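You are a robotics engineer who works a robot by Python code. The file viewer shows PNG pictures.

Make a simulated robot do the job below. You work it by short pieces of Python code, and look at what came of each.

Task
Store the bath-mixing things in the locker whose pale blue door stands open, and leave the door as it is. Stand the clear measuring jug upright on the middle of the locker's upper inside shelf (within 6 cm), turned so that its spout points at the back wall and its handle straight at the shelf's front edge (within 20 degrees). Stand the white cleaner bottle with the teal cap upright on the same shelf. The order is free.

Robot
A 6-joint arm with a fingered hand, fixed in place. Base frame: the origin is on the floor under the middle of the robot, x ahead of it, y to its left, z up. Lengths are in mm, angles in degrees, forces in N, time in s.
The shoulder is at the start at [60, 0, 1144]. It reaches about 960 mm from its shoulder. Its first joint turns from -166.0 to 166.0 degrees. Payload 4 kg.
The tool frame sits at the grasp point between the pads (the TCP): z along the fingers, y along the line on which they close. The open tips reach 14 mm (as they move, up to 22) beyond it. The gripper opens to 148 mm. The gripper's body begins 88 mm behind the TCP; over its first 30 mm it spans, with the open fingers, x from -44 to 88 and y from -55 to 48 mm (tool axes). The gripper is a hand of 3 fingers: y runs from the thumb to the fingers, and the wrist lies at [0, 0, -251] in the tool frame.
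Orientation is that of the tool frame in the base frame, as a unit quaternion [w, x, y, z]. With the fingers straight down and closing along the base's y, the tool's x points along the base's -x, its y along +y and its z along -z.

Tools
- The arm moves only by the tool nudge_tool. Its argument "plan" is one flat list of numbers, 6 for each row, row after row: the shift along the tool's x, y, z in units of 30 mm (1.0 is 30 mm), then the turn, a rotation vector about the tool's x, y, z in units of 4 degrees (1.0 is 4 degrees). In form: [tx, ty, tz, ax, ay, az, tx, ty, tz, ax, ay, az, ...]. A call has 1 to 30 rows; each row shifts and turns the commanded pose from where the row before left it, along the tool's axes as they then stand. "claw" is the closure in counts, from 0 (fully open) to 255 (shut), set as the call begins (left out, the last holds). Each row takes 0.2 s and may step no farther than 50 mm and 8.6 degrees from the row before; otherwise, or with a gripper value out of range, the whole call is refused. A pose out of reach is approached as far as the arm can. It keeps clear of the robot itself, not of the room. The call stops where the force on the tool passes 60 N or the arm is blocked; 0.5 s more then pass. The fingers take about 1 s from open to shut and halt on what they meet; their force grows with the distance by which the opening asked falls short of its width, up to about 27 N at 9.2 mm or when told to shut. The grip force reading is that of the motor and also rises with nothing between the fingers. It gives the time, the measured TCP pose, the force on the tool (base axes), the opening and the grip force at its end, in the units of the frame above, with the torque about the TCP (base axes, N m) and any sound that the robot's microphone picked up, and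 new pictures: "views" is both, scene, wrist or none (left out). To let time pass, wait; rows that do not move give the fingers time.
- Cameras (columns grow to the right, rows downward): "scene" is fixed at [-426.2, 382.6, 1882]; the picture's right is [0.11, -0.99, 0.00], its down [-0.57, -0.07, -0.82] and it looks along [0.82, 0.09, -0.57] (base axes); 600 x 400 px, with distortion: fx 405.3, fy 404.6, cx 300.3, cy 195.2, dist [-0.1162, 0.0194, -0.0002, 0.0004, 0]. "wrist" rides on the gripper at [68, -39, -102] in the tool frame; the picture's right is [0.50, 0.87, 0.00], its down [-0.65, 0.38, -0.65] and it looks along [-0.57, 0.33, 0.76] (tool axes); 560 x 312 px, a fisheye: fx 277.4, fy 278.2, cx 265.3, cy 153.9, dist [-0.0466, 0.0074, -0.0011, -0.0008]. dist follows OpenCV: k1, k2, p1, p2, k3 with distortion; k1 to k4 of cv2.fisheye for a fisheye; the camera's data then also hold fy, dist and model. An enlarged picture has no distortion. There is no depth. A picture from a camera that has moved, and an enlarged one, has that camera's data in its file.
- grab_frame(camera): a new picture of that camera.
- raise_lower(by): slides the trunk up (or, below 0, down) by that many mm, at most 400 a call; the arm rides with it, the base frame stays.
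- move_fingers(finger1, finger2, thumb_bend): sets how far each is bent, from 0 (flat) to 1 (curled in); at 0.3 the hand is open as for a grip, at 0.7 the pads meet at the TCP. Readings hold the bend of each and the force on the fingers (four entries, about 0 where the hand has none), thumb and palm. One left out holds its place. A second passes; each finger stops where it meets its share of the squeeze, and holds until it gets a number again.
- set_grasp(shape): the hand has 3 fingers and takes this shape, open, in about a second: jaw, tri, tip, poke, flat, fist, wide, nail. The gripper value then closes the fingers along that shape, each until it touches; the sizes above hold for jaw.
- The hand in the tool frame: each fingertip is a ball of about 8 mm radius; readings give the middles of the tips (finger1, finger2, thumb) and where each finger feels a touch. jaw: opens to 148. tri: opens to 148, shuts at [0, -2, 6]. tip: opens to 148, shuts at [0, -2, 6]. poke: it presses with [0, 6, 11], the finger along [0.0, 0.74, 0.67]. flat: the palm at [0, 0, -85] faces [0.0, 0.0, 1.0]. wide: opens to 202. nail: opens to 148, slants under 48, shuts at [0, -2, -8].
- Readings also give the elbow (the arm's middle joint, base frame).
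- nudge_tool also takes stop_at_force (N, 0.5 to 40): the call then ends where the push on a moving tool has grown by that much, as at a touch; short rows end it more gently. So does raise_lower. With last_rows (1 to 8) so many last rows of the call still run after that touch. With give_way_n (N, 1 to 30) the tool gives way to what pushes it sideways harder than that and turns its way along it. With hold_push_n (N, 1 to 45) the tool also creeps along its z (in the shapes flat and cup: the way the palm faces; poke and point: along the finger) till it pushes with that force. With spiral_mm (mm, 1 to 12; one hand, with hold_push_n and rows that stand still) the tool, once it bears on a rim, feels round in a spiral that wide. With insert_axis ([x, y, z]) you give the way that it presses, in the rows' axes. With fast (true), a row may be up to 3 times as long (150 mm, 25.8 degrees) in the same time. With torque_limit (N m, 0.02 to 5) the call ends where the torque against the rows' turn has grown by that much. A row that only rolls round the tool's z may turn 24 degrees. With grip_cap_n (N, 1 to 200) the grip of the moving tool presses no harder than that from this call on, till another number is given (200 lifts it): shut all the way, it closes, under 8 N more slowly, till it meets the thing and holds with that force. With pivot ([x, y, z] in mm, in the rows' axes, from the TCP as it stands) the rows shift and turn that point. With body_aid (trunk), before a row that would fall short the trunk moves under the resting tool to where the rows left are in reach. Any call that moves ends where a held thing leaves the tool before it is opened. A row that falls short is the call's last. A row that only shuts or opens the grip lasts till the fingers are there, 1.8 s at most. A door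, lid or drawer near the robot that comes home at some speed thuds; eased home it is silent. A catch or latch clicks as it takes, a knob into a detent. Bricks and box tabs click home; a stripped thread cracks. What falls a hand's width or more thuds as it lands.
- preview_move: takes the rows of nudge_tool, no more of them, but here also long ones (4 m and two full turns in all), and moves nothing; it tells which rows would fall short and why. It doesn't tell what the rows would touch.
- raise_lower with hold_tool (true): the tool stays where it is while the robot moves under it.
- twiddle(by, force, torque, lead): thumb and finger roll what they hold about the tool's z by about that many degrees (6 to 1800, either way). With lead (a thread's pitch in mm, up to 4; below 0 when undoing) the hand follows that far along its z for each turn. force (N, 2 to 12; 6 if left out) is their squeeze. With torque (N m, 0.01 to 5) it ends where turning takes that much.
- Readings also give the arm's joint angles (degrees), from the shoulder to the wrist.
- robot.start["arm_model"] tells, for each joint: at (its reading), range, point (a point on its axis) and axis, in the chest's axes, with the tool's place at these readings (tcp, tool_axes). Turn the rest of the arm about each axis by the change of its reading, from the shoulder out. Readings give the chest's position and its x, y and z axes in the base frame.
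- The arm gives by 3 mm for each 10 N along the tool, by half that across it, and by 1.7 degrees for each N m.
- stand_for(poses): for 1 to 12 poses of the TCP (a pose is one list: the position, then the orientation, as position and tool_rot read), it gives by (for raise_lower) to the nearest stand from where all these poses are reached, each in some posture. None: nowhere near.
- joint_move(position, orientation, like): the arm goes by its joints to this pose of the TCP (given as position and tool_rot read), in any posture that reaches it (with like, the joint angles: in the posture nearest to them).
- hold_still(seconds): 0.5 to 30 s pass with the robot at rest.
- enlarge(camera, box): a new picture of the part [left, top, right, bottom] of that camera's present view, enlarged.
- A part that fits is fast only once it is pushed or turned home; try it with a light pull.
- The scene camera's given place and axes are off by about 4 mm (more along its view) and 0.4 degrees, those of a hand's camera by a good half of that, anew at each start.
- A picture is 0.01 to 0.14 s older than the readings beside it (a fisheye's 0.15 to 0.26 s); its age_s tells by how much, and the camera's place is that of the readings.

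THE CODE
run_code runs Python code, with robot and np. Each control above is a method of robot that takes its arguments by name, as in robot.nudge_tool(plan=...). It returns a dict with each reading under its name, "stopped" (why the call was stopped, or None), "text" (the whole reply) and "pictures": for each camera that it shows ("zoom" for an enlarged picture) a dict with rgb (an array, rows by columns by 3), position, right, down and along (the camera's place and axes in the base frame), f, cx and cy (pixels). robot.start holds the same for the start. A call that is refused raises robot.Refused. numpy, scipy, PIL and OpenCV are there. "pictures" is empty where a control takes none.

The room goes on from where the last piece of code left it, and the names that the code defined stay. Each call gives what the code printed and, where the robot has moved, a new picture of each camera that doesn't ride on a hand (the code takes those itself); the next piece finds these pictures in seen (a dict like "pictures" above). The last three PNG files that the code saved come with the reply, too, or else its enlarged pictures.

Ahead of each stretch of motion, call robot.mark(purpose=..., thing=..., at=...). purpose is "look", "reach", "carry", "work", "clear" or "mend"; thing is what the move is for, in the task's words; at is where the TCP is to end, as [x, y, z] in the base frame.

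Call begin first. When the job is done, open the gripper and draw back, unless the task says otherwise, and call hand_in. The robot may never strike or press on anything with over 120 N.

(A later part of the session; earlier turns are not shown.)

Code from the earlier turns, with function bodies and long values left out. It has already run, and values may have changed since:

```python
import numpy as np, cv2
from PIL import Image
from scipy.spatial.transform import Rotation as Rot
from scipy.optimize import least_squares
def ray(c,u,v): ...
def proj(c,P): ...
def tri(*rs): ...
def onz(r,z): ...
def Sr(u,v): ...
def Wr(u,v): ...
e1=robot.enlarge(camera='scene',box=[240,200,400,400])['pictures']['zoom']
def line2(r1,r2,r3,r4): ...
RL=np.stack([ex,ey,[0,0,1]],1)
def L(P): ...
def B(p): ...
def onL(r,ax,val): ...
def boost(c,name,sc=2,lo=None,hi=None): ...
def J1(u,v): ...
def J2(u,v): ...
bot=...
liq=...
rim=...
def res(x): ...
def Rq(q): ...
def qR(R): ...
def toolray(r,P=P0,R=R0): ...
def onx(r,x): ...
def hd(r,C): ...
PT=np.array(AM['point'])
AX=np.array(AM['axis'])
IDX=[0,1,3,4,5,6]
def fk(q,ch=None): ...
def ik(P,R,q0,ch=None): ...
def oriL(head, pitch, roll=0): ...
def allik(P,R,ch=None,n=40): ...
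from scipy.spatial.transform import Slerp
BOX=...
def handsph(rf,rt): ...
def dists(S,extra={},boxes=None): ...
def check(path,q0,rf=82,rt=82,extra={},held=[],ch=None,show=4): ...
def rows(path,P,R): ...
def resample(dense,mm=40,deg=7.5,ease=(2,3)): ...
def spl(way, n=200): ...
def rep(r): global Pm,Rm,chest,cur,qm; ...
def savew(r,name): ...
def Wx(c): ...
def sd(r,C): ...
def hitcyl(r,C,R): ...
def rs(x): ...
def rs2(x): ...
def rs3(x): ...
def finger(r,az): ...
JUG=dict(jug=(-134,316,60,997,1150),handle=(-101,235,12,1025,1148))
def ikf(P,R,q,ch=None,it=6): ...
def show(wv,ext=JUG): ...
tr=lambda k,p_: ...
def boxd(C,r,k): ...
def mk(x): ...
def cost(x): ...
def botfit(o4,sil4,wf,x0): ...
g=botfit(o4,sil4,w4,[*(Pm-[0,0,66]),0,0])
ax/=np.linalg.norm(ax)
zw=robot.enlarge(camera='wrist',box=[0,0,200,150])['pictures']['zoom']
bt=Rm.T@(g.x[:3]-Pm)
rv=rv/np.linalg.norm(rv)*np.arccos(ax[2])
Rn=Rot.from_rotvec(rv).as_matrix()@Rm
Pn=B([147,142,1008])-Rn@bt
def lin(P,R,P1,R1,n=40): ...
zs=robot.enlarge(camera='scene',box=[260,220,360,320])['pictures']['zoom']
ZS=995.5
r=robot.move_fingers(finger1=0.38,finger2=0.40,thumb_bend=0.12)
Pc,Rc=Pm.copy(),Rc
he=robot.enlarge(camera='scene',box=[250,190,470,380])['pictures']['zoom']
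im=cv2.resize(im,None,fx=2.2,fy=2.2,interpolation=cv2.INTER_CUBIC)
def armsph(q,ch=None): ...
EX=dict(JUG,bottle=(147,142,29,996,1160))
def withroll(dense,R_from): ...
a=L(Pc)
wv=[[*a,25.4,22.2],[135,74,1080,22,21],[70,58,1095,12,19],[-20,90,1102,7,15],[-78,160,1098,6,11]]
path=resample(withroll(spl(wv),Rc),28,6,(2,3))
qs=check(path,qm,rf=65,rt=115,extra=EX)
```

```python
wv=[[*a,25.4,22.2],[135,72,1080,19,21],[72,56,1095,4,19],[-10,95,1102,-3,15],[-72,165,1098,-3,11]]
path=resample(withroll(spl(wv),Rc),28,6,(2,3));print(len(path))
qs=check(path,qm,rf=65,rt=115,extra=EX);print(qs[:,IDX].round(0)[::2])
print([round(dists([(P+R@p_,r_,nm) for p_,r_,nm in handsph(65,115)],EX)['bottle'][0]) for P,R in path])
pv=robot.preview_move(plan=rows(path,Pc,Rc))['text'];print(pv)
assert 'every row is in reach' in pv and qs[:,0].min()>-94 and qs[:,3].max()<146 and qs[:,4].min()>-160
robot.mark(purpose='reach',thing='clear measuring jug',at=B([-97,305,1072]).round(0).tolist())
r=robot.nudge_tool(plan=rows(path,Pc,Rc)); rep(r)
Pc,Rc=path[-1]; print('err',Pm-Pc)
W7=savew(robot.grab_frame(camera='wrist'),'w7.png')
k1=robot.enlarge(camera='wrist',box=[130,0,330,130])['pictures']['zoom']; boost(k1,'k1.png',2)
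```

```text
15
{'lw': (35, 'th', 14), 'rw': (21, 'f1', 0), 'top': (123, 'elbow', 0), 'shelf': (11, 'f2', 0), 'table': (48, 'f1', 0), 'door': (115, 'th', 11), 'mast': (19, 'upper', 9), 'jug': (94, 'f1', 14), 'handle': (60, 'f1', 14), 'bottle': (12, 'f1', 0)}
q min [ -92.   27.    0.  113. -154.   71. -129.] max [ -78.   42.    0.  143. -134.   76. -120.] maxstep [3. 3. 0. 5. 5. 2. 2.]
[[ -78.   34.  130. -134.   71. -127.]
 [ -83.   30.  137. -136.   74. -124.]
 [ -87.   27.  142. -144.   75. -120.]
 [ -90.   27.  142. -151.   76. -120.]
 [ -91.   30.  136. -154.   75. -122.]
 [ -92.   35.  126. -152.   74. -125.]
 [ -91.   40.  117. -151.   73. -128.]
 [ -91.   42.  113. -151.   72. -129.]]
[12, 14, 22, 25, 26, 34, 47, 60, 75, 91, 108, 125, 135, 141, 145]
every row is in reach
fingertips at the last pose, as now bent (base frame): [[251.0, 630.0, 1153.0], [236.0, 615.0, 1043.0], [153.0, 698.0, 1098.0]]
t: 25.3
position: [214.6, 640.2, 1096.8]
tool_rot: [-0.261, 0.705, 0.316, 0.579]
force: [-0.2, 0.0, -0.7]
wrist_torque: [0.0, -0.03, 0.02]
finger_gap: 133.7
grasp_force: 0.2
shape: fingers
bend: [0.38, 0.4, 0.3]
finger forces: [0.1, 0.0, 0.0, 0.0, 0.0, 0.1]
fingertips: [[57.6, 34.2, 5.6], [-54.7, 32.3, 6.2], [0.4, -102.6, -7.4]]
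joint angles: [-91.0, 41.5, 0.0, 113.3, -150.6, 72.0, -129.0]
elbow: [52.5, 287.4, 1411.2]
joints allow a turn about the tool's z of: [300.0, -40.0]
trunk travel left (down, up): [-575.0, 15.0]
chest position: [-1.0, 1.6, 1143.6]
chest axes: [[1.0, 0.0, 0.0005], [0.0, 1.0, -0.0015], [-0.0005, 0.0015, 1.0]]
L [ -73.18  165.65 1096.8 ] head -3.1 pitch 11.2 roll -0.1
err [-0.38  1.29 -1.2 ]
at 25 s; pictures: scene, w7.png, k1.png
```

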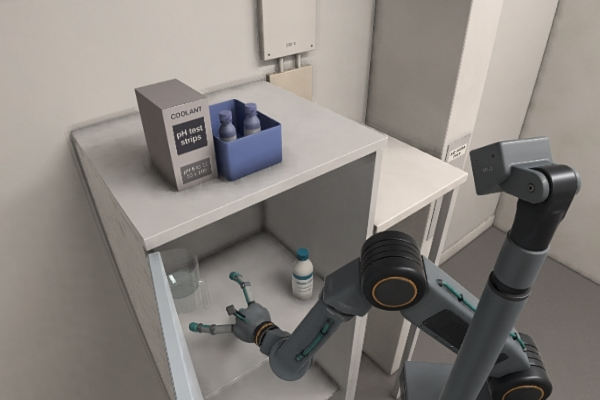

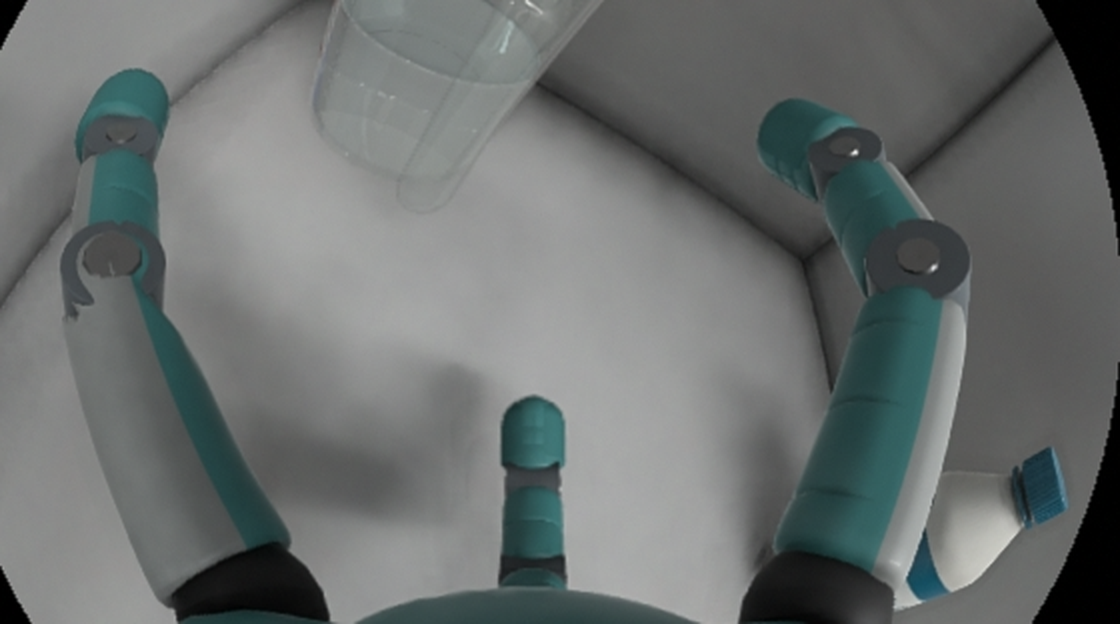

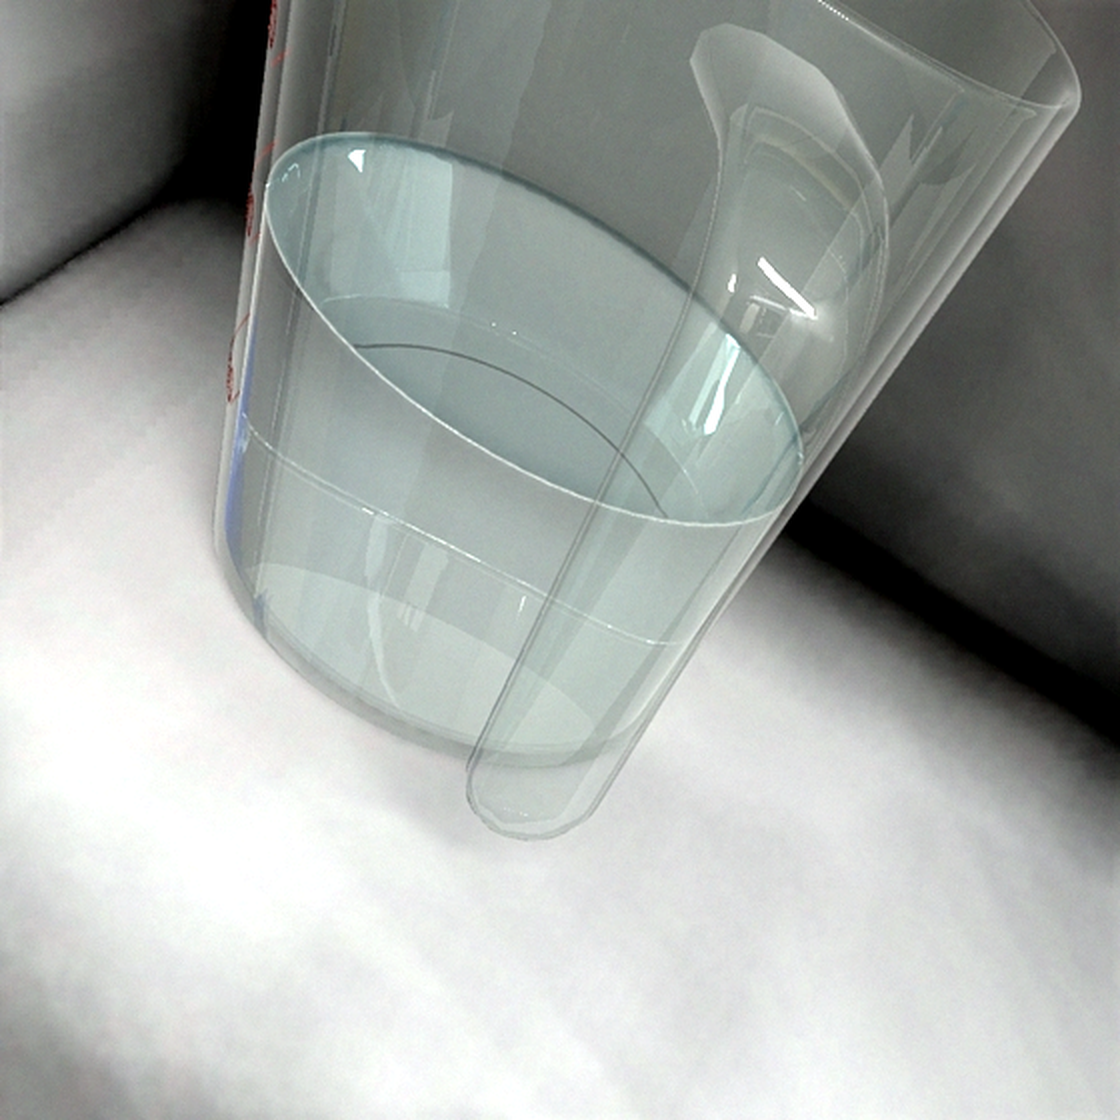

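```python
k2=robot.enlarge(camera='wrist',box=[100,0,400,40])['pictures']['zoom']; boost(k2,'k2.png',2)
def K1(u,v): return ray(k1,(u+.5)/2-.5,(v+.5)/2-.5)
w7=Wx(W7)
bot2=[K1(*q) for q in [(218,570),(245,625),(300,680),(370,724),(450,755),(540,768),(610,758)]]
liq2=[K1(*q) for q in [(266,200),(280,155),(335,133),(430,143),(540,185),(660,262),(760,360),(803,450),(780,510),(700,524),(580,497),(460,440),(360,355),(295,275)]]
rim2=[K1(*q) for q in [(820,2),(900,52),(980,88),(1050,106),(1078,90),(1060,45),(1030,2)]]
def res(x,ws=0.3):
    cx,cy,r0,zl,rl,zr,rr=x; out=[]
    for rs_,z,r_,w in ((bot2,ZS+1,r0,1),(liq2,zl,rl,1),(rim2,zr,rr,1),(bot[:6],ZS+1,r0,ws),(liq[:12],zl,rl,ws),(rim[:10],zr,rr,ws)):
        for q in rs_:
            P=L(onz(q,z)); out.append(w*(np.hypot(P[0]-cx,P[1]-cy)-r_))
    return np.array(out)
fj=least_squares(res,[-134,316,48,1073,51,1150,58]);print(fj.x,fj.fun)
JC=fj.x[:2]; JB=B([*JC,0])[:2]
for q in [(212,530),(235,330),(255,150),(272,5),(640,750),(720,615),(860,400),(980,240),(1078,110)]: print(q,hd(K1(*q),JB))
sl=[(K1(480,735),1),(K1(590,510),1),(K1(690,300),1),(K1(605,790),-1),(K1(720,610),-1),(K1(870,340),-1)]
sl2=[(J1(985,815),1),(J1(955,600),1),(J1(1063,780),-1),(J1(1030,540),-1)]
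gh=least_squares(lambda x:[sd(r,x[:2])-s_*x[2] for r,s_ in sl]+[.5*(sd(r,x[:2])-s_*x[2]) for r,s_ in sl2],[*B([-101,235,0])[:2],9]);HP=L([*gh.x[:2],0])[:2];print('post',HP,gh.x[2],gh.fun,'dist',np.linalg.norm(HP-JC),'angle',np.degrees(np.arctan2((HP-JC)[0],-(HP-JC)[1])))
print('post ends',hd(K1(532,785),gh.x[:2]),hd(K1(795,240),gh.x[:2]))
print('back right',L(onz(w7(805,260),ZS)),'back edge',L(onz(w7(545,87),ZS)),'left edge',L(onz(w7(175,102),ZS)),L(onz(w7(5,298),ZS)),L(onz(K1(0,303),ZS)),L(onz(K1(170,205),ZS)),'right',L(onz(w7(831,390),ZS)))
print('scene',L(onz(ray(e1,355,200),ZS)),L(onz(ray(e1,192,57),ZS)),L(onz(ray(e1,72,393),ZS)))
```

```text
[-131.82  323.97   43.53 1070.9    51.95 1147.18   60.07] [ 2.91  0.46 -2.18 -3.89 -3.88 -1.09  4.33 -0.99 -0.4  -0.17  0.19  0.63  0.2   0.65  0.86  0.8  -0.13  0.07  0.94 -1.05 -1.5   1.31  1.17 -1.28
 -2.32 -1.11 -0.02  1.56  1.71  1.91  2.06  2.05  1.8   1.65 -1.91 -2.26 -2.36 -2.05 -1.42 -0.36  0.68  1.46  1.95  2.11  2.06  1.82 -2.04 -1.83
 -1.22 -0.45  0.37  1.22  1.53  1.49  1.69  1.57]
(212, 530) (48.7, np.float64(1001.2))
(235, 330) (51.6, np.float64(1044.9))
(255, 150) (53.7, np.float64(1075.7))
(272, 5) (55.0, np.float64(1096.4))
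(640, 750) (-52.3, np.float64(997.9))
(720, 615) (-52.3, np.float64(1039.5))
(860, 400) (-54.2, np.float64(1092.5))
(980, 240) (-57.4, np.float64(1124.8))
(1078, 110) (-59.7, np.float64(1146.8))
post [-101.17  230.19] 9.778108399468326 [ 0.75 -0.03 -0.3   0.22 -0.88  0.03  0.32 -1.15  1.31 -0.02] dist 98.66160867279481 angle 18.10010244472286
post ends (0.4, np.float64(1049.8)) (2.3, np.float64(1135.8))
back right [245.89 466.01 995.5 ] back edge [-51.61 464.94 995.5 ] left edge [-242.43  272.35  995.5 ] [-243.4  137.7  995.5] [-241.66  351.28  995.5 ] [-238.82  425.7   995.5 ] right [236.99 312.18 995.5 ]
scene [224.2   26.96 995.5 ] [223.63 442.17 995.5 ] [-227.27   30.06  995.5 ]
at 25 s; pictures: k2.png
```

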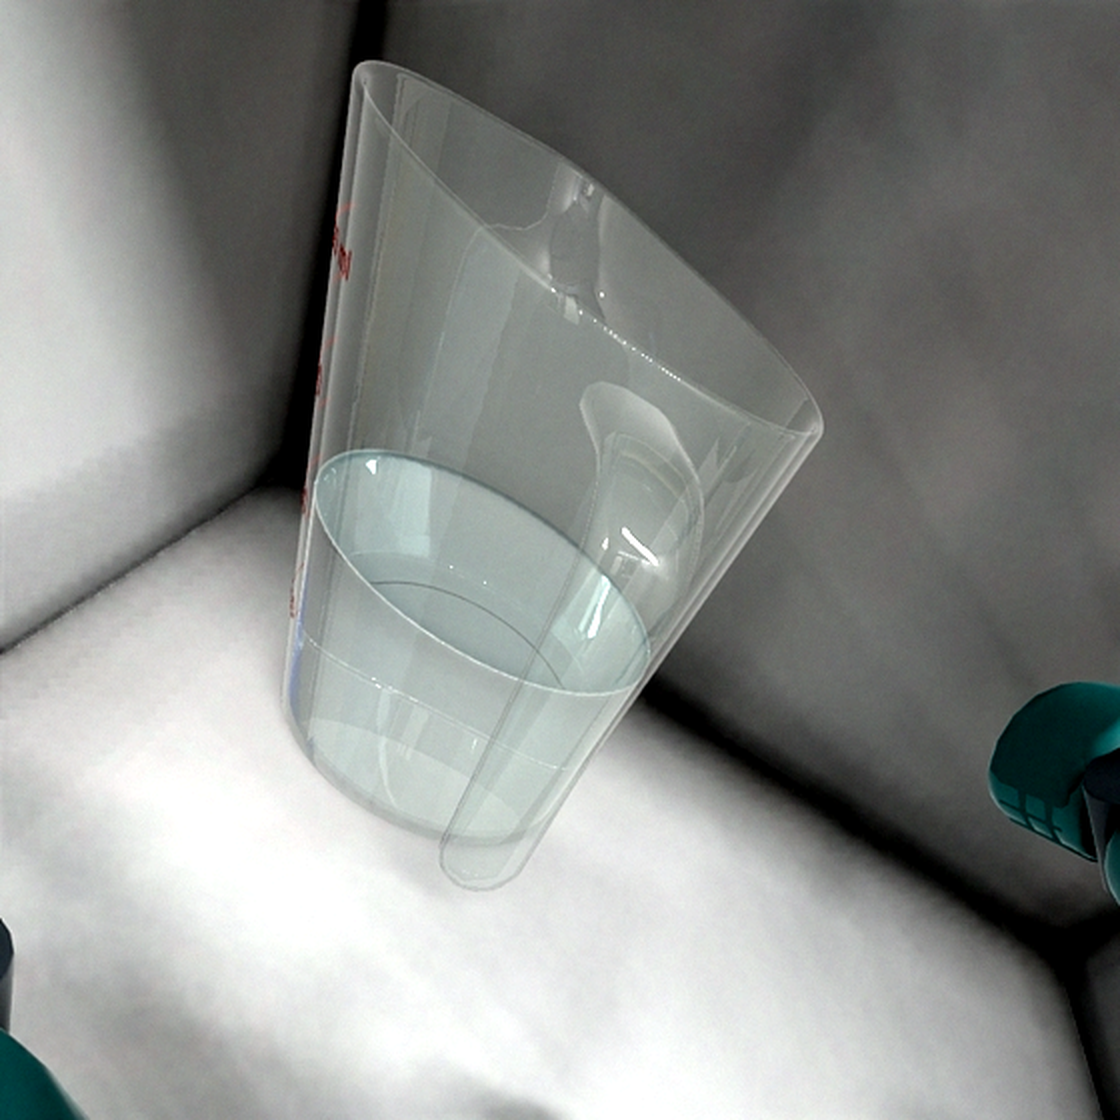

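```python
for n,q,x in (('dist',(120,132),10),('mid',(112,256),11)): print(n,onx(toolray(w7(*q),Pm,Rm),x))
P7,R7=Pm.copy(),Rm.copy()
EX=dict(jug=(-132,321,57,996,1148),handle=(-101,231,10,1035,1146),bottle=(147,142,29,996,1160))
a=L(Pc)
wv=[[*a,-3,11],[-92,215,1084,1.5,6],[-98.4,260,1076,4,3]]
path=resample(spl(wv),20,4,(1,3));print(len(path))
qs=check(path,qm,rf=66,rt=103,extra=EX)
pv=robot.preview_move(plan=rows(path,Pc,Rc))['text'];print(pv)
assert 'every row is in reach' in pv
robot.mark(purpose='reach',thing='clear measuring jug',at=B([-95.5,305,1075]).round(0).tolist())
r=robot.nudge_tool(plan=rows(path,Pc,Rc),grip_cap_n=200); rep(r)
Pc,Rc=path[-1]; print('err',Pm-Pc)
W8=savew(robot.grab_frame(camera='wrist'),'w8.png')
k3=robot.enlarge(camera='wrist',box=[110,0,400,200])['pictures']['zoom']; boost(k3,'k3.png',2)
k4=robot.enlarge(camera='scene',box=[150,240,240,340])['pictures']['zoom']; boost(k4,'k4.png',2.5,30,170)
```

```text
dist [ 10.   -92.29 -23.65]
mid [ 11.   -73.36 -51.89]
8
{'lw': (19, 'th', 7), 'top': (138, 'elbow', 2), 'shelf': (14, 'f2', 7), 'door': (47, 'fore', 7), 'mast': (22, 'upper', 2), 'jug': (21, 'f1', 7), 'handle': (14, 'f1', 7), 'bottle': (149, 'f1', 0)}
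q min [ -91.   43.    0.   88. -150.   73. -139.] max [ -88.   57.    0.  111. -147.   76. -130.] maxstep [1. 3. 0. 4. 1. 1. 2.]
every row is in reach
fingertips at the last pose, as now bent (base frame): [[292.0, 706.0, 1134.0], [286.0, 704.0, 1021.0], [190.0, 798.0, 1077.0]]
t: 27.3
position: [263.6, 727.0, 1076.8]
tool_rot: [-0.244, 0.679, 0.256, 0.644]
force: [0.3, 0.5, -0.4]
wrist_torque: [-0.01, -0.02, 0.03]
finger_gap: 132.5
grasp_force: 0.0
shape: fingers
bend: [0.38, 0.4, 0.29]
finger forces: [0.1, 0.0, 0.0, 0.0, 0.0, 0.0]
fingertips: [[57.6, 34.2, 5.6], [-54.7, 32.3, 6.2], [-0.1, -101.6, -5.1]]
joint angles: [-88.4, 57.1, 0.0, 87.9, -147.0, 75.9, -138.9]
elbow: [73.3, 350.0, 1323.8]
joints allow a turn about the tool's z of: [310.0, -30.0]
trunk travel left (down, up): [-575.0, 15.0]
chest position: [-0.9, 1.9, 1143.6]
chest axes: [[1.0, 0.0, 0.0004], [0.0, 1.0, -0.0018], [-0.0004, 0.0018, 1.0]]
L [ -99.35  261.83 1076.8 ] head 3.9 pitch 3.0 roll -0.1
err [0.61 1.97 0.8 ]
at 27 s; pictures: scene, w8.png, k3.png, k4.png
```

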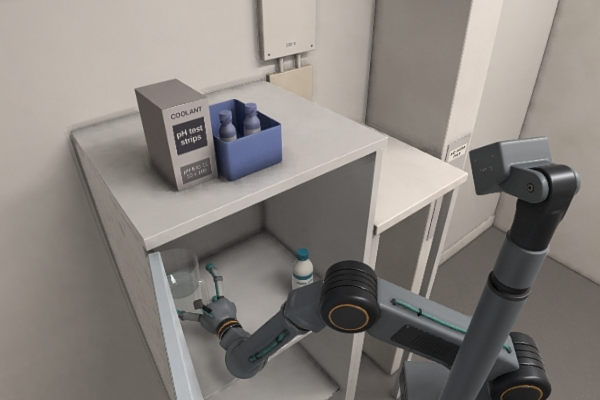

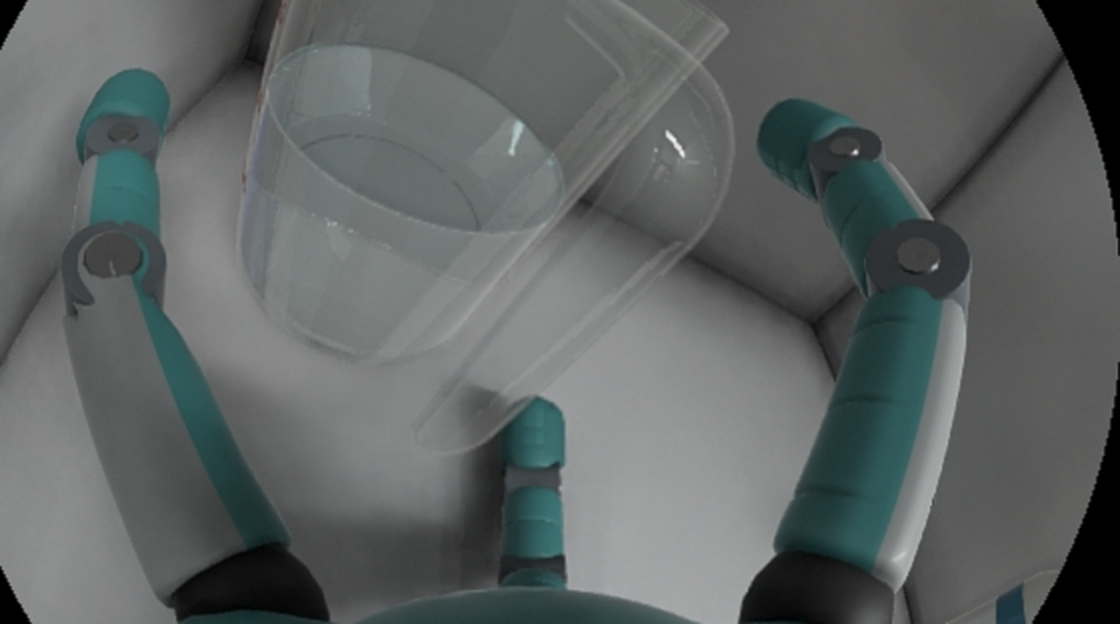

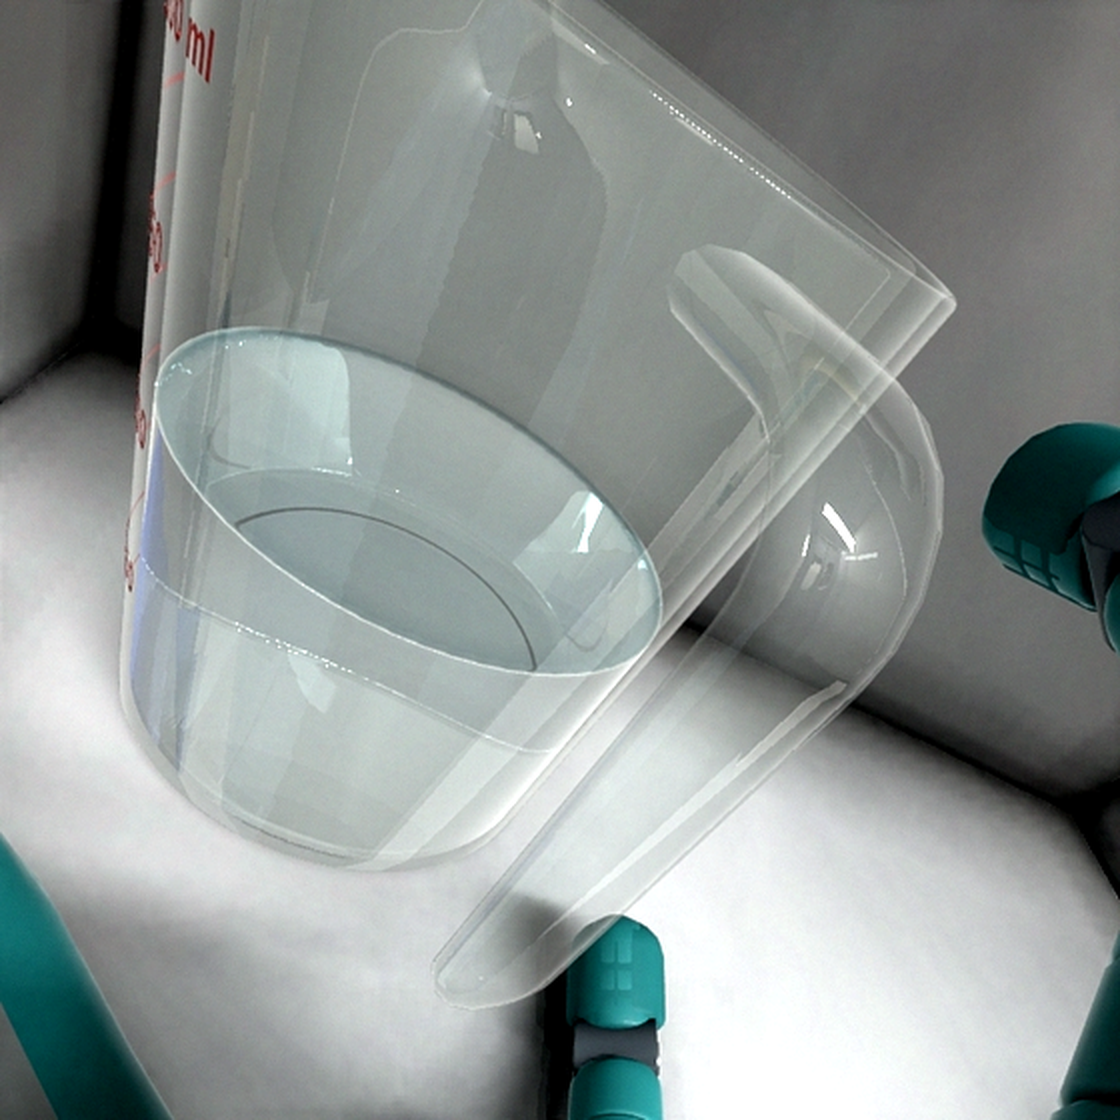

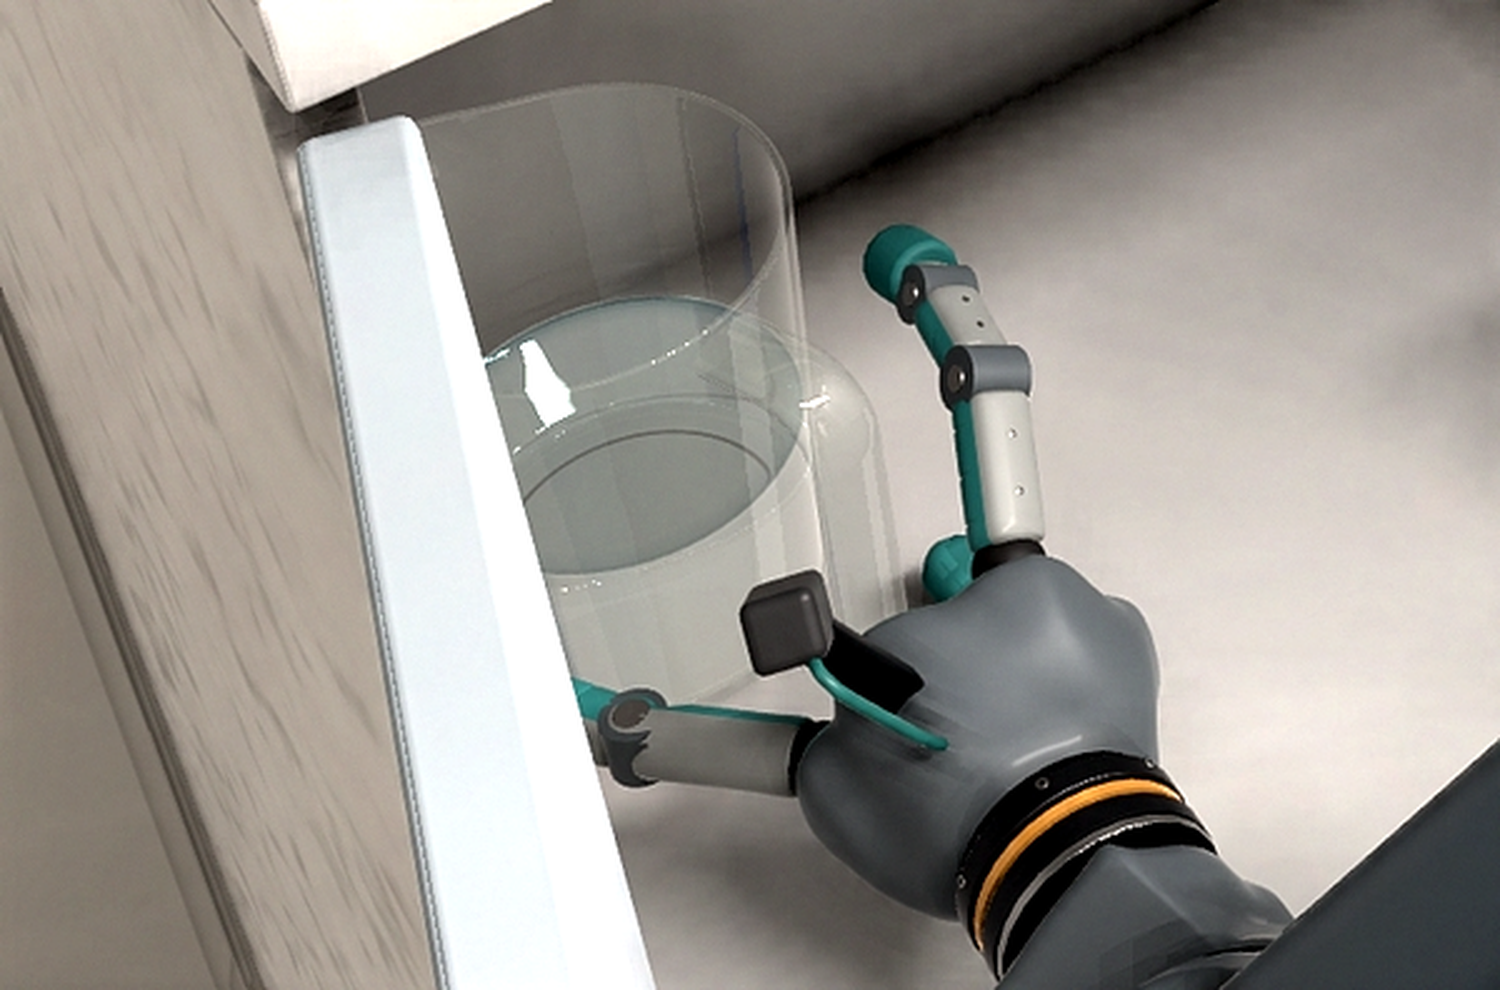

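```python
def Kx(c,sc=2): return lambda u,v: ray(c,(u+.5)/sc-.5,(v+.5)/sc-.5)
K3=Kx(k3);K2=Kx(k2);w8=Wx(W8);P8,R8=Pm.copy(),Rm.copy()
liq3=[K3(*q) for q in [(156,395),(180,347),(250,327),(350,343),(460,392),(570,468),(645,553),(662,615),(630,660),(550,676),(440,660),(330,613),(230,533),(175,458)]]
bot3=[K3(*q) for q in [(124,715),(160,780),(225,830),(300,862),(380,871),(450,858)]]
s1=[(K1(*q),1) for q in [(215,500),(235,330),(255,150),(272,5)]]+[(K1(*q),-1) for q in [(720,615),(860,400),(980,240),(1078,110)]]+[(K2(352,75),1)]
s3=[(K3(*q),1) for q in [(120,660),(133,480),(148,250),(165,10)]]+[(K3(*q),-1) for q in [(540,795),(660,650),(850,430),(954,308)]]
def res(x):
    C=x[:2];r0,sl_,zl,rl,zb,rb=x[2:]; out=[]
    for rr_,s_ in s1+s3:
        out.append(2*(sd(rr_,C)-s_*(r0+sl_*(hd(rr_,C)[1]-1075))))
    for q in liq2+liq3: out.append(.7*(np.linalg.norm(onz(q,zl)[:2]-C)-rl))
    for q in bot2+bot3: out.append(.3*(np.linalg.norm(onz(q,zb)[:2]-C)-rb))
    return np.array(out)
def hd(r,C):
    o,d=r; t=((C[:2]-o[:2])@d[:2])/(d[:2]@d[:2]); P=o+t*d; return float(np.cross(d[:2]/np.linalg.norm(d[:2]),P[:2]-C[:2])),P[2]
fj=least_squares(res,[*JB,53,.06,1071,52,1000,48]);print(fj.x,fj.fun);JB=fj.x[:2];JC=L([*JB,0])[:2];print('JC',JC)
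sl3=[(K3(445,945),1),(K3(600,750),1),(K3(700,635),1),(K3(560,975),-1),(K3(700,845),-1),(K3(860,695),-1)]
gh=least_squares(lambda x:[sd(r,x[:2])-s_*x[2] for r,s_ in sl+sl3],[*B([-101,235,0])[:2],9]);HP=L([*gh.x[:2],0])[:2];print('post',HP,gh.x[2],gh.fun,'dist',np.linalg.norm(HP-JC),'angle',np.degrees(np.arctan2((HP-JC)[0],-(HP-JC)[1])))
print('post ends',hd(K3(495,955),gh.x[:2]),hd(K3(855,530),gh.x[:2]),'rim',hd(K3(955,300),JB))
print('tool: jug',Rm.T@(np.array([*JB,Pm[2]])-Pm),'post',Rm.T@(np.array([*gh.x[:2],Pm[2]])-Pm))
print('corner BR',[L(x) if i==0 else x for i,x in enumerate(tri(w7(805,260),w8(815,322),ray(zw,514,387)))])
print('corner BL',L(onz(w8(245,60),ZS)),'left',L(onz(w8(170,132),ZS)),L(onz(w8(5,360),ZS)))
```

```text
[ 281.92  790.74   52.93    0.07 1072.69   50.95 1007.42   47.58] [ 0.   -0.13  0.1   0.02 -0.76  2.4   0.14 -1.52  0.13 -0.7  -0.4   0.28  0.51 -1.53  0.31  0.26  0.51 -0.36  0.07  0.23  0.44  0.67  0.26  0.45
  0.51  0.45 -0.15  0.07  0.75 -0.54 -0.77 -0.48 -0.06  0.58  0.66 -0.91 -1.38 -0.37 -0.22 -0.62 -0.5   0.64  1.1   0.09 -0.63  0.22  0.35  0.23
  0.04 -0.07  0.04  0.55  0.03  0.04 -0.18 -0.26 -0.48 -0.51]
JC [-131.13  320.04]
post [-100.83  235.74] 9.432971941370283 [ 1.57  0.77  0.48 -0.38 -1.52 -0.57  0.11 -0.85 -1.99  2.12  0.72 -0.26] dist 89.57443687870408 angle 19.769088197550158
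post ends (2.26509393705027, np.float64(1046.471222761906)) (1.7771658271036952, np.float64(1130.0963360832404)) rim (-56.81429956573752, np.float64(1147.5217882753823))
tool: jug [  2.86 -35.7   55.82] post [ -1.36   0.31 -26.09]
corner BR [array([ 226.5 ,  444.03, 1007.45]), [1.4, 0.7, 0.8]]
corner BL [-238.56  462.91  995.5 ] left [-239.55  370.69  995.5 ] [-240.25  233.7   995.5 ]
at 27 s; pictures: none, as the robot has not moved
```

```python
zh=Rm[:,2].copy();zh[2]=0;zh/=np.linalg.norm(zh)
d=zh*45.2+Rm[:,1]*(-1.8)+np.array([0,0,-1.])
P1=Pc+d
path=[(Pc+d*t,Rc) for t in (0.18,0.42,0.66,0.84,0.95,1.0)]
qs=check(path,qm,rf=66,rt=102,extra=dict(bottle=EX['bottle']))
robot.mark(purpose='reach',thing='clear measuring jug',at=P1.round(0).tolist())
r=robot.nudge_tool(plan=rows(path,Pc,Rc)); rep(r); Pc=P1
print('tool: jug',Rm.T@(np.array([*JB,Pm[2]])-Pm),'post',Rm.T@(np.array([*gh.x[:2],Pm[2]])-Pm))
W9=savew(robot.grab_frame(camera='wrist'),'w9.png')
k4=robot.enlarge(camera='scene',box=[150,240,240,340])['pictures']['zoom']; boost(k4,'k4.png',2.5,30,170)
```

```text
{'lw': (20, 'th', 0), 'top': (148, 'elbow', 0), 'back': (120, 'f1', 5), 'shelf': (13, 'f2', 5), 'door': (48, 'fore', 0), 'mast': (31, 'upper', 0)}
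q min [ -88.   58.    0.   79. -147.   70. -141.] max [ -85.   61.    0.   86. -146.   75. -139.] maxstep [1. 1. 0. 2. 0. 1. 0.]
t: 29.4
position: [296.1, 756.7, 1074.6]
tool_rot: [-0.244, 0.679, 0.256, 0.644]
force: [-0.8, 0.0, 0.9]
wrist_torque: [-0.01, 0.02, 0.03]
finger_gap: 132.5
grasp_force: 0.1
shape: fingers
bend: [0.38, 0.4, 0.29]
finger forces: [0.1, 0.1, 0.0, 0.0, 0.0, 0.1]
fingertips: [[57.6, 34.2, 5.6], [-54.7, 32.3, 6.2], [-0.1, -101.6, -5.1]]
joint angles: [-85.4, 60.8, 0.0, 78.8, -145.8, 70.1, -140.7]
elbow: [87.7, 358.5, 1307.0]
joints allow a turn about the tool's z of: [310.0, -30.0]
trunk travel left (down, up): [-575.0, 15.0]
chest position: [-0.8, 1.9, 1143.6]
chest axes: [[1.0, 0.0, 0.0004], [0.0, 1.0, -0.0018], [-0.0004, 0.0018, 1.0]]
L [ -97.11  305.8  1074.6 ] head 3.9 pitch 3.0 roll -0.1
tool: jug [  0.56 -34.91  11.86] post [ -3.66   1.09 -70.05]
at 29 s; pictures: scene, w9.png, k4.png
```

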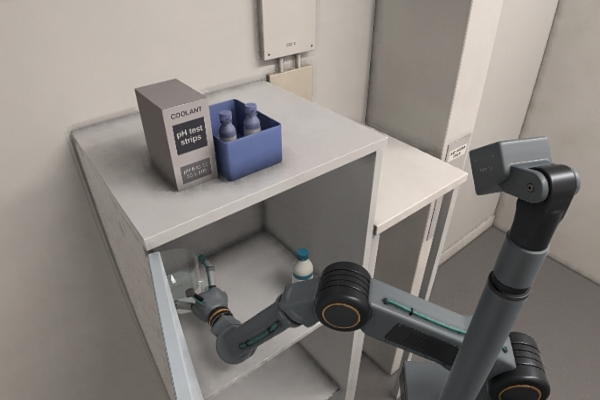

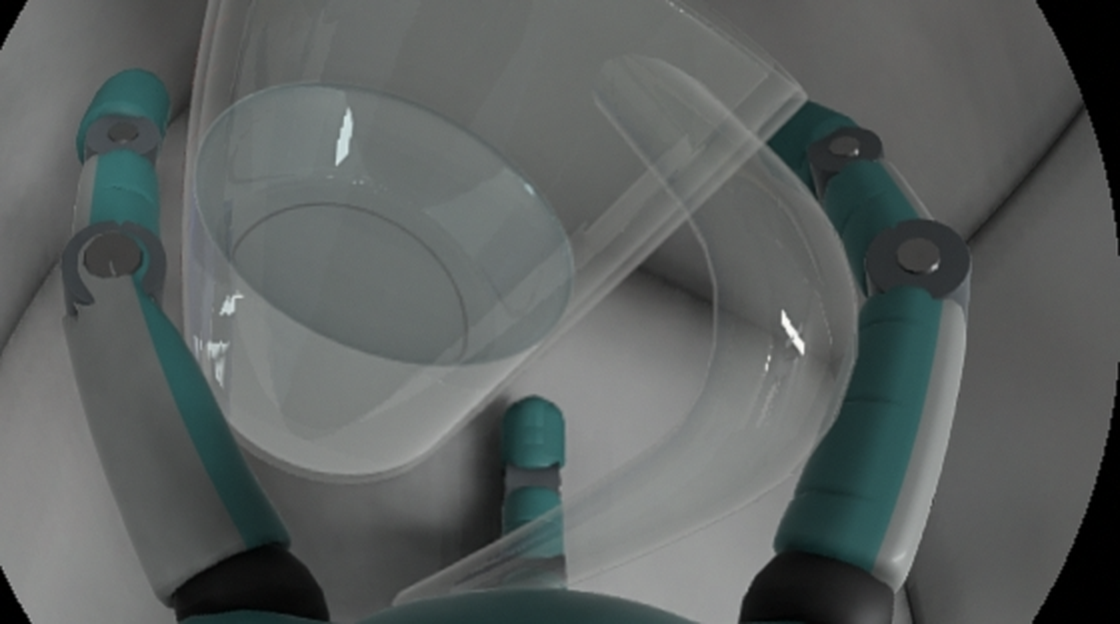

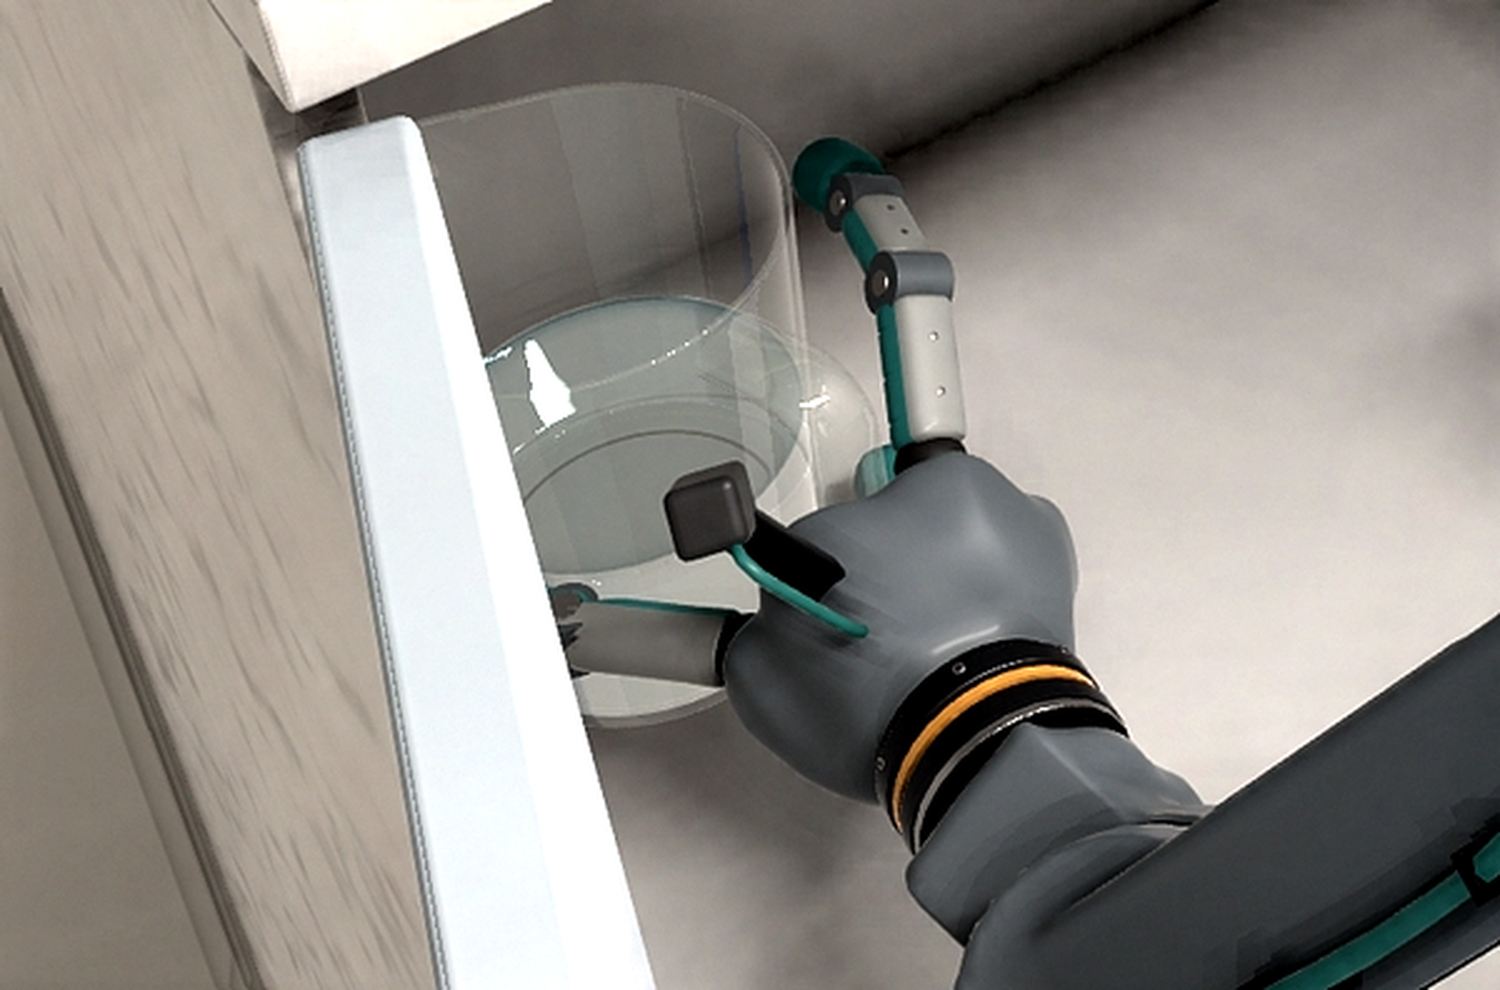

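```python
r=robot.move_fingers(finger1=0.66,finger2=0.68,thumb_bend=0.5); print(r['text'])
r=robot.hold_still(seconds=1.2); rep(r)
W10=savew(robot.grab_frame(camera='wrist'),'w10.png')
k4=robot.enlarge(camera='scene',box=[150,240,240,340])['pictures']['zoom']; boost(k4,'k4.png',2.5,30,170)
```

```text
t: 30.5
position: [294.7, 756.7, 1075.4]
tool_rot: [-0.244, 0.68, 0.256, 0.642]
force: [-1.8, -0.4, 0.6]
mean force: [-1.22, 0.18, -0.02]
wrist_torque: [-0.02, 0.11, 0.1]
finger_gap: 111.0
grasp_force: 20.3
shape: fingers
bend: [0.44, 0.46, 0.32]
finger forces: [9.5, 11.3, 0.0, 0.1, 19.6, 0.0]
fingertips: [[44.8, 33.6, 8.2], [-40.9, 28.3, 11.5], [-0.1, -84.3, 6.0]]
touch: [[44.9, 29.5, 9.0], [-40.9, 23.0, 12.3], [-0.5, -78.5, 4.3]]
joint angles: [-85.4, 60.5, 0.0, 79.0, -145.7, 69.8, -140.4]
elbow: [88.9, 360.1, 1306.7]
trunk travel left (down, up): [-575.0, 15.0]
chest position: [-1.0, 1.9, 1143.6]
chest axes: [[1.0, 0.0, 0.0005], [0.0, 1.0, -0.0019], [-0.0005, 0.0019, 1.0]]
t: 31.7
position: [294.6, 756.7, 1075.3]
tool_rot: [-0.244, 0.68, 0.255, 0.642]
force: [-0.9, -0.2, 0.0]
mean force: [-1.8, 0.19, 0.04]
wrist_torque: [0.04, 0.12, 0.03]
finger_gap: 110.9
grasp_force: 20.5
shape: fingers
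bend: [0.44, 0.46, 0.31]
finger forces: [9.3, 11.2, 0.1, 0.1, 19.5, 0.0]
fingertips: [[44.8, 33.6, 8.2], [-40.9, 28.3, 11.5], [-0.7, -82.9, 5.8]]
touch: [[44.8, 29.5, 9.6], [-42.0, 23.1, 11.9], [-0.1, -78.9, 5.1]]
joint angles: [-85.4, 60.5, 0.0, 79.0, -145.8, 69.9, -140.4]
elbow: [88.9, 360.1, 1306.7]
trunk travel left (down, up): [-575.0, 15.0]
chest position: [-1.0, 1.9, 1143.6]
chest axes: [[1.0, 0.0, 0.0006], [0.0, 1.0, -0.0019], [-0.0006, 0.0019, 1.0]]
L [ -98.18  304.74 1075.3 ] head 4.0 pitch 3.2 roll -0.3
at 32 s; pictures: scene, w10.png, k4.png
```

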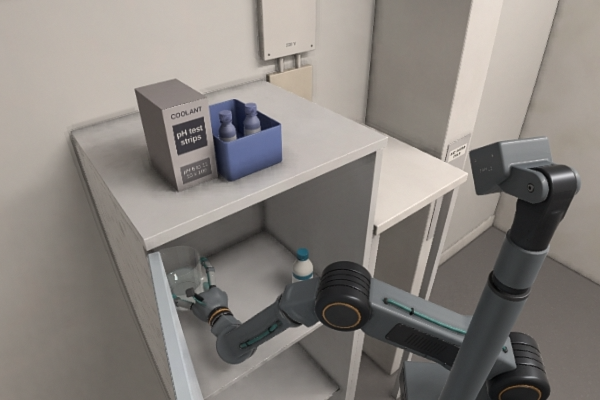

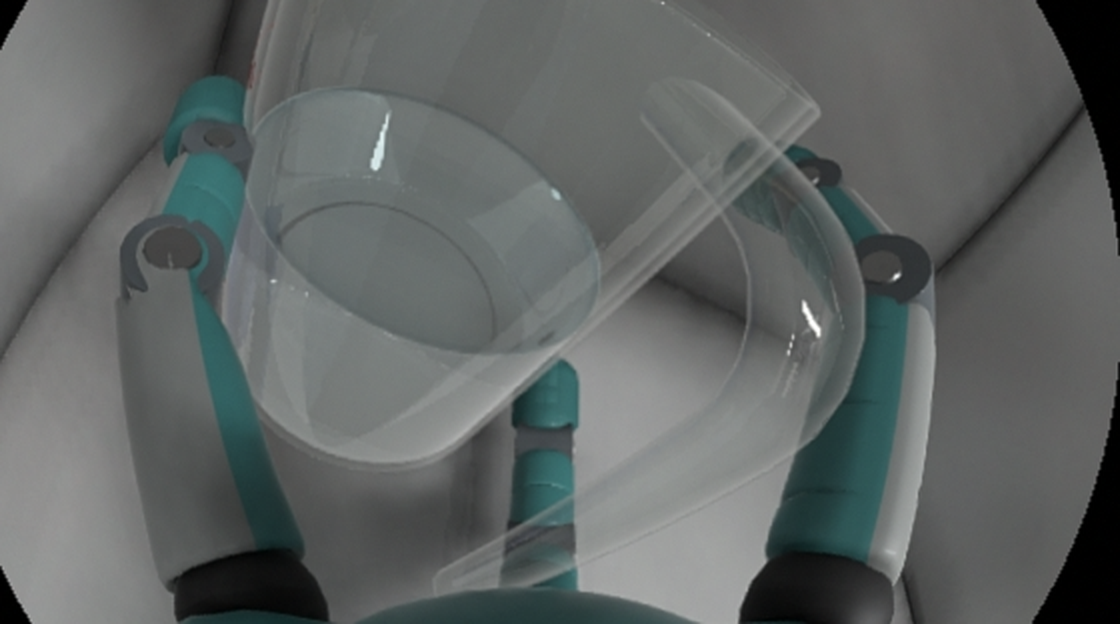

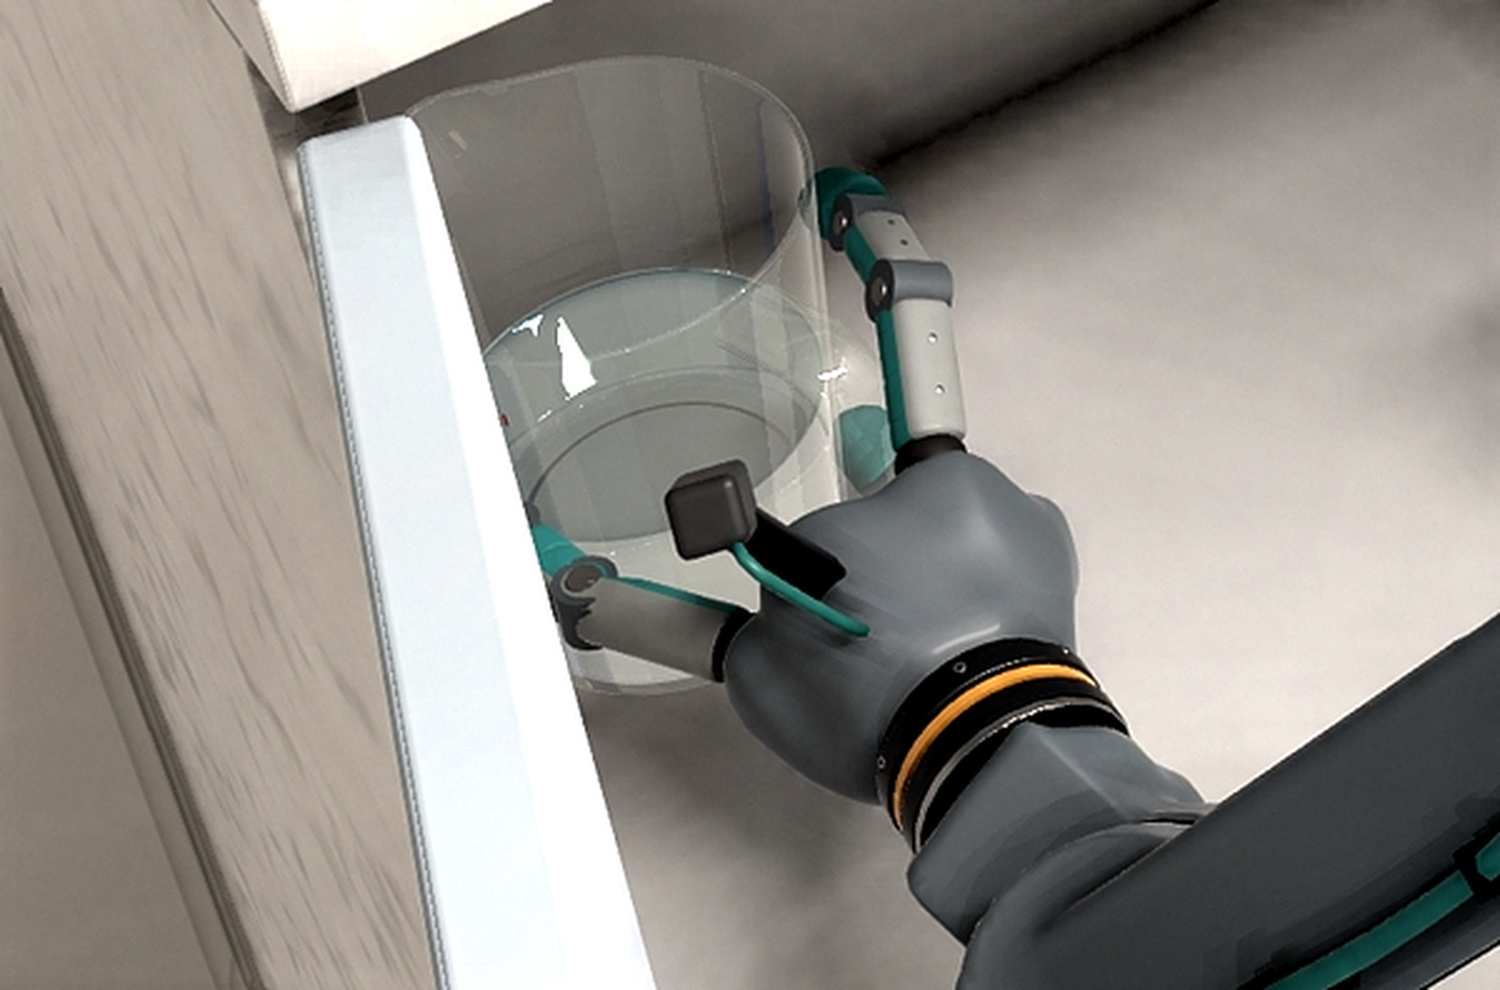

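```python
k5=robot.enlarge(camera='wrist',box=[110,0,440,300])['pictures']['zoom']; boost(k5,'k5.png',2)
w9=Wx(W9);w10=Wx(W10)
def circ(rs_,z,r0=None,x0=None):
    f=least_squares(lambda x:[np.linalg.norm(onz(q,z)[:2]-x[:2])-(x[2] if r0 is None else r0) for q in rs_],[*(JB if x0 is None else x0),51]); return f.x,np.abs(f.fun).max()
l9=[w9(*q) for q in [(196,170),(225,110),(310,83),(420,110),(520,175),(575,270),(545,340),(450,365),(340,340),(240,265)]]
l10=[w10(*q) for q in [(245,170),(270,112),(350,87),(450,112),(545,175),(600,265),(570,330),(480,353),(380,330),(285,260)]]
c9=circ(l9,1072.7);c10=circ(l10,1072.7);print(c9,c10,L([*c9[0][:2],0]),L([*c10[0][:2],0]))
def postfit(sl_,R=9.4): 
    f=least_squares(lambda x:[sd(r,x)-s_*R for r,s_ in sl_],gh.x[:2]); return f.x,f.fun
p9=postfit([(w9(430,577),1),(w9(560,505),1),(w9(640,455),1),(w9(600,575),-1),(w9(720,520),-1)])
p10=postfit([(w10(470,553),1),(w10(570,497),1),(w10(670,435),1),(w10(600,555),-1),(w10(720,503),-1)])
for c,p_ in ((c9,p9),(c10,p10)):
    v=(RL.T@np.r_[p_[0]-c[0][:2],0]); print(p_,np.linalg.norm(v),np.degrees(np.arctan2(v[0],-v[1])))
```

```text
(array([281.85, 790.65,  49.27]), np.float64(2.3307136945668177)) (array([292.72, 789.27,  49.6 ]), np.float64(1.3086987419704812)) [-131.11  319.93    0.  ] [-122.41  326.59    0.  ]
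(array([270.  , 702.79]), array([ 2.08, -0.75, -1.79,  0.81, -0.33])) 88.65412087448553 36.98716296860886
(array([284.61, 701.49]), array([ 2.15, -0.54, -2.42,  1.87, -1.05])) 88.15890258138434 39.38627621682031
at 32 s; pictures: k5.png
```

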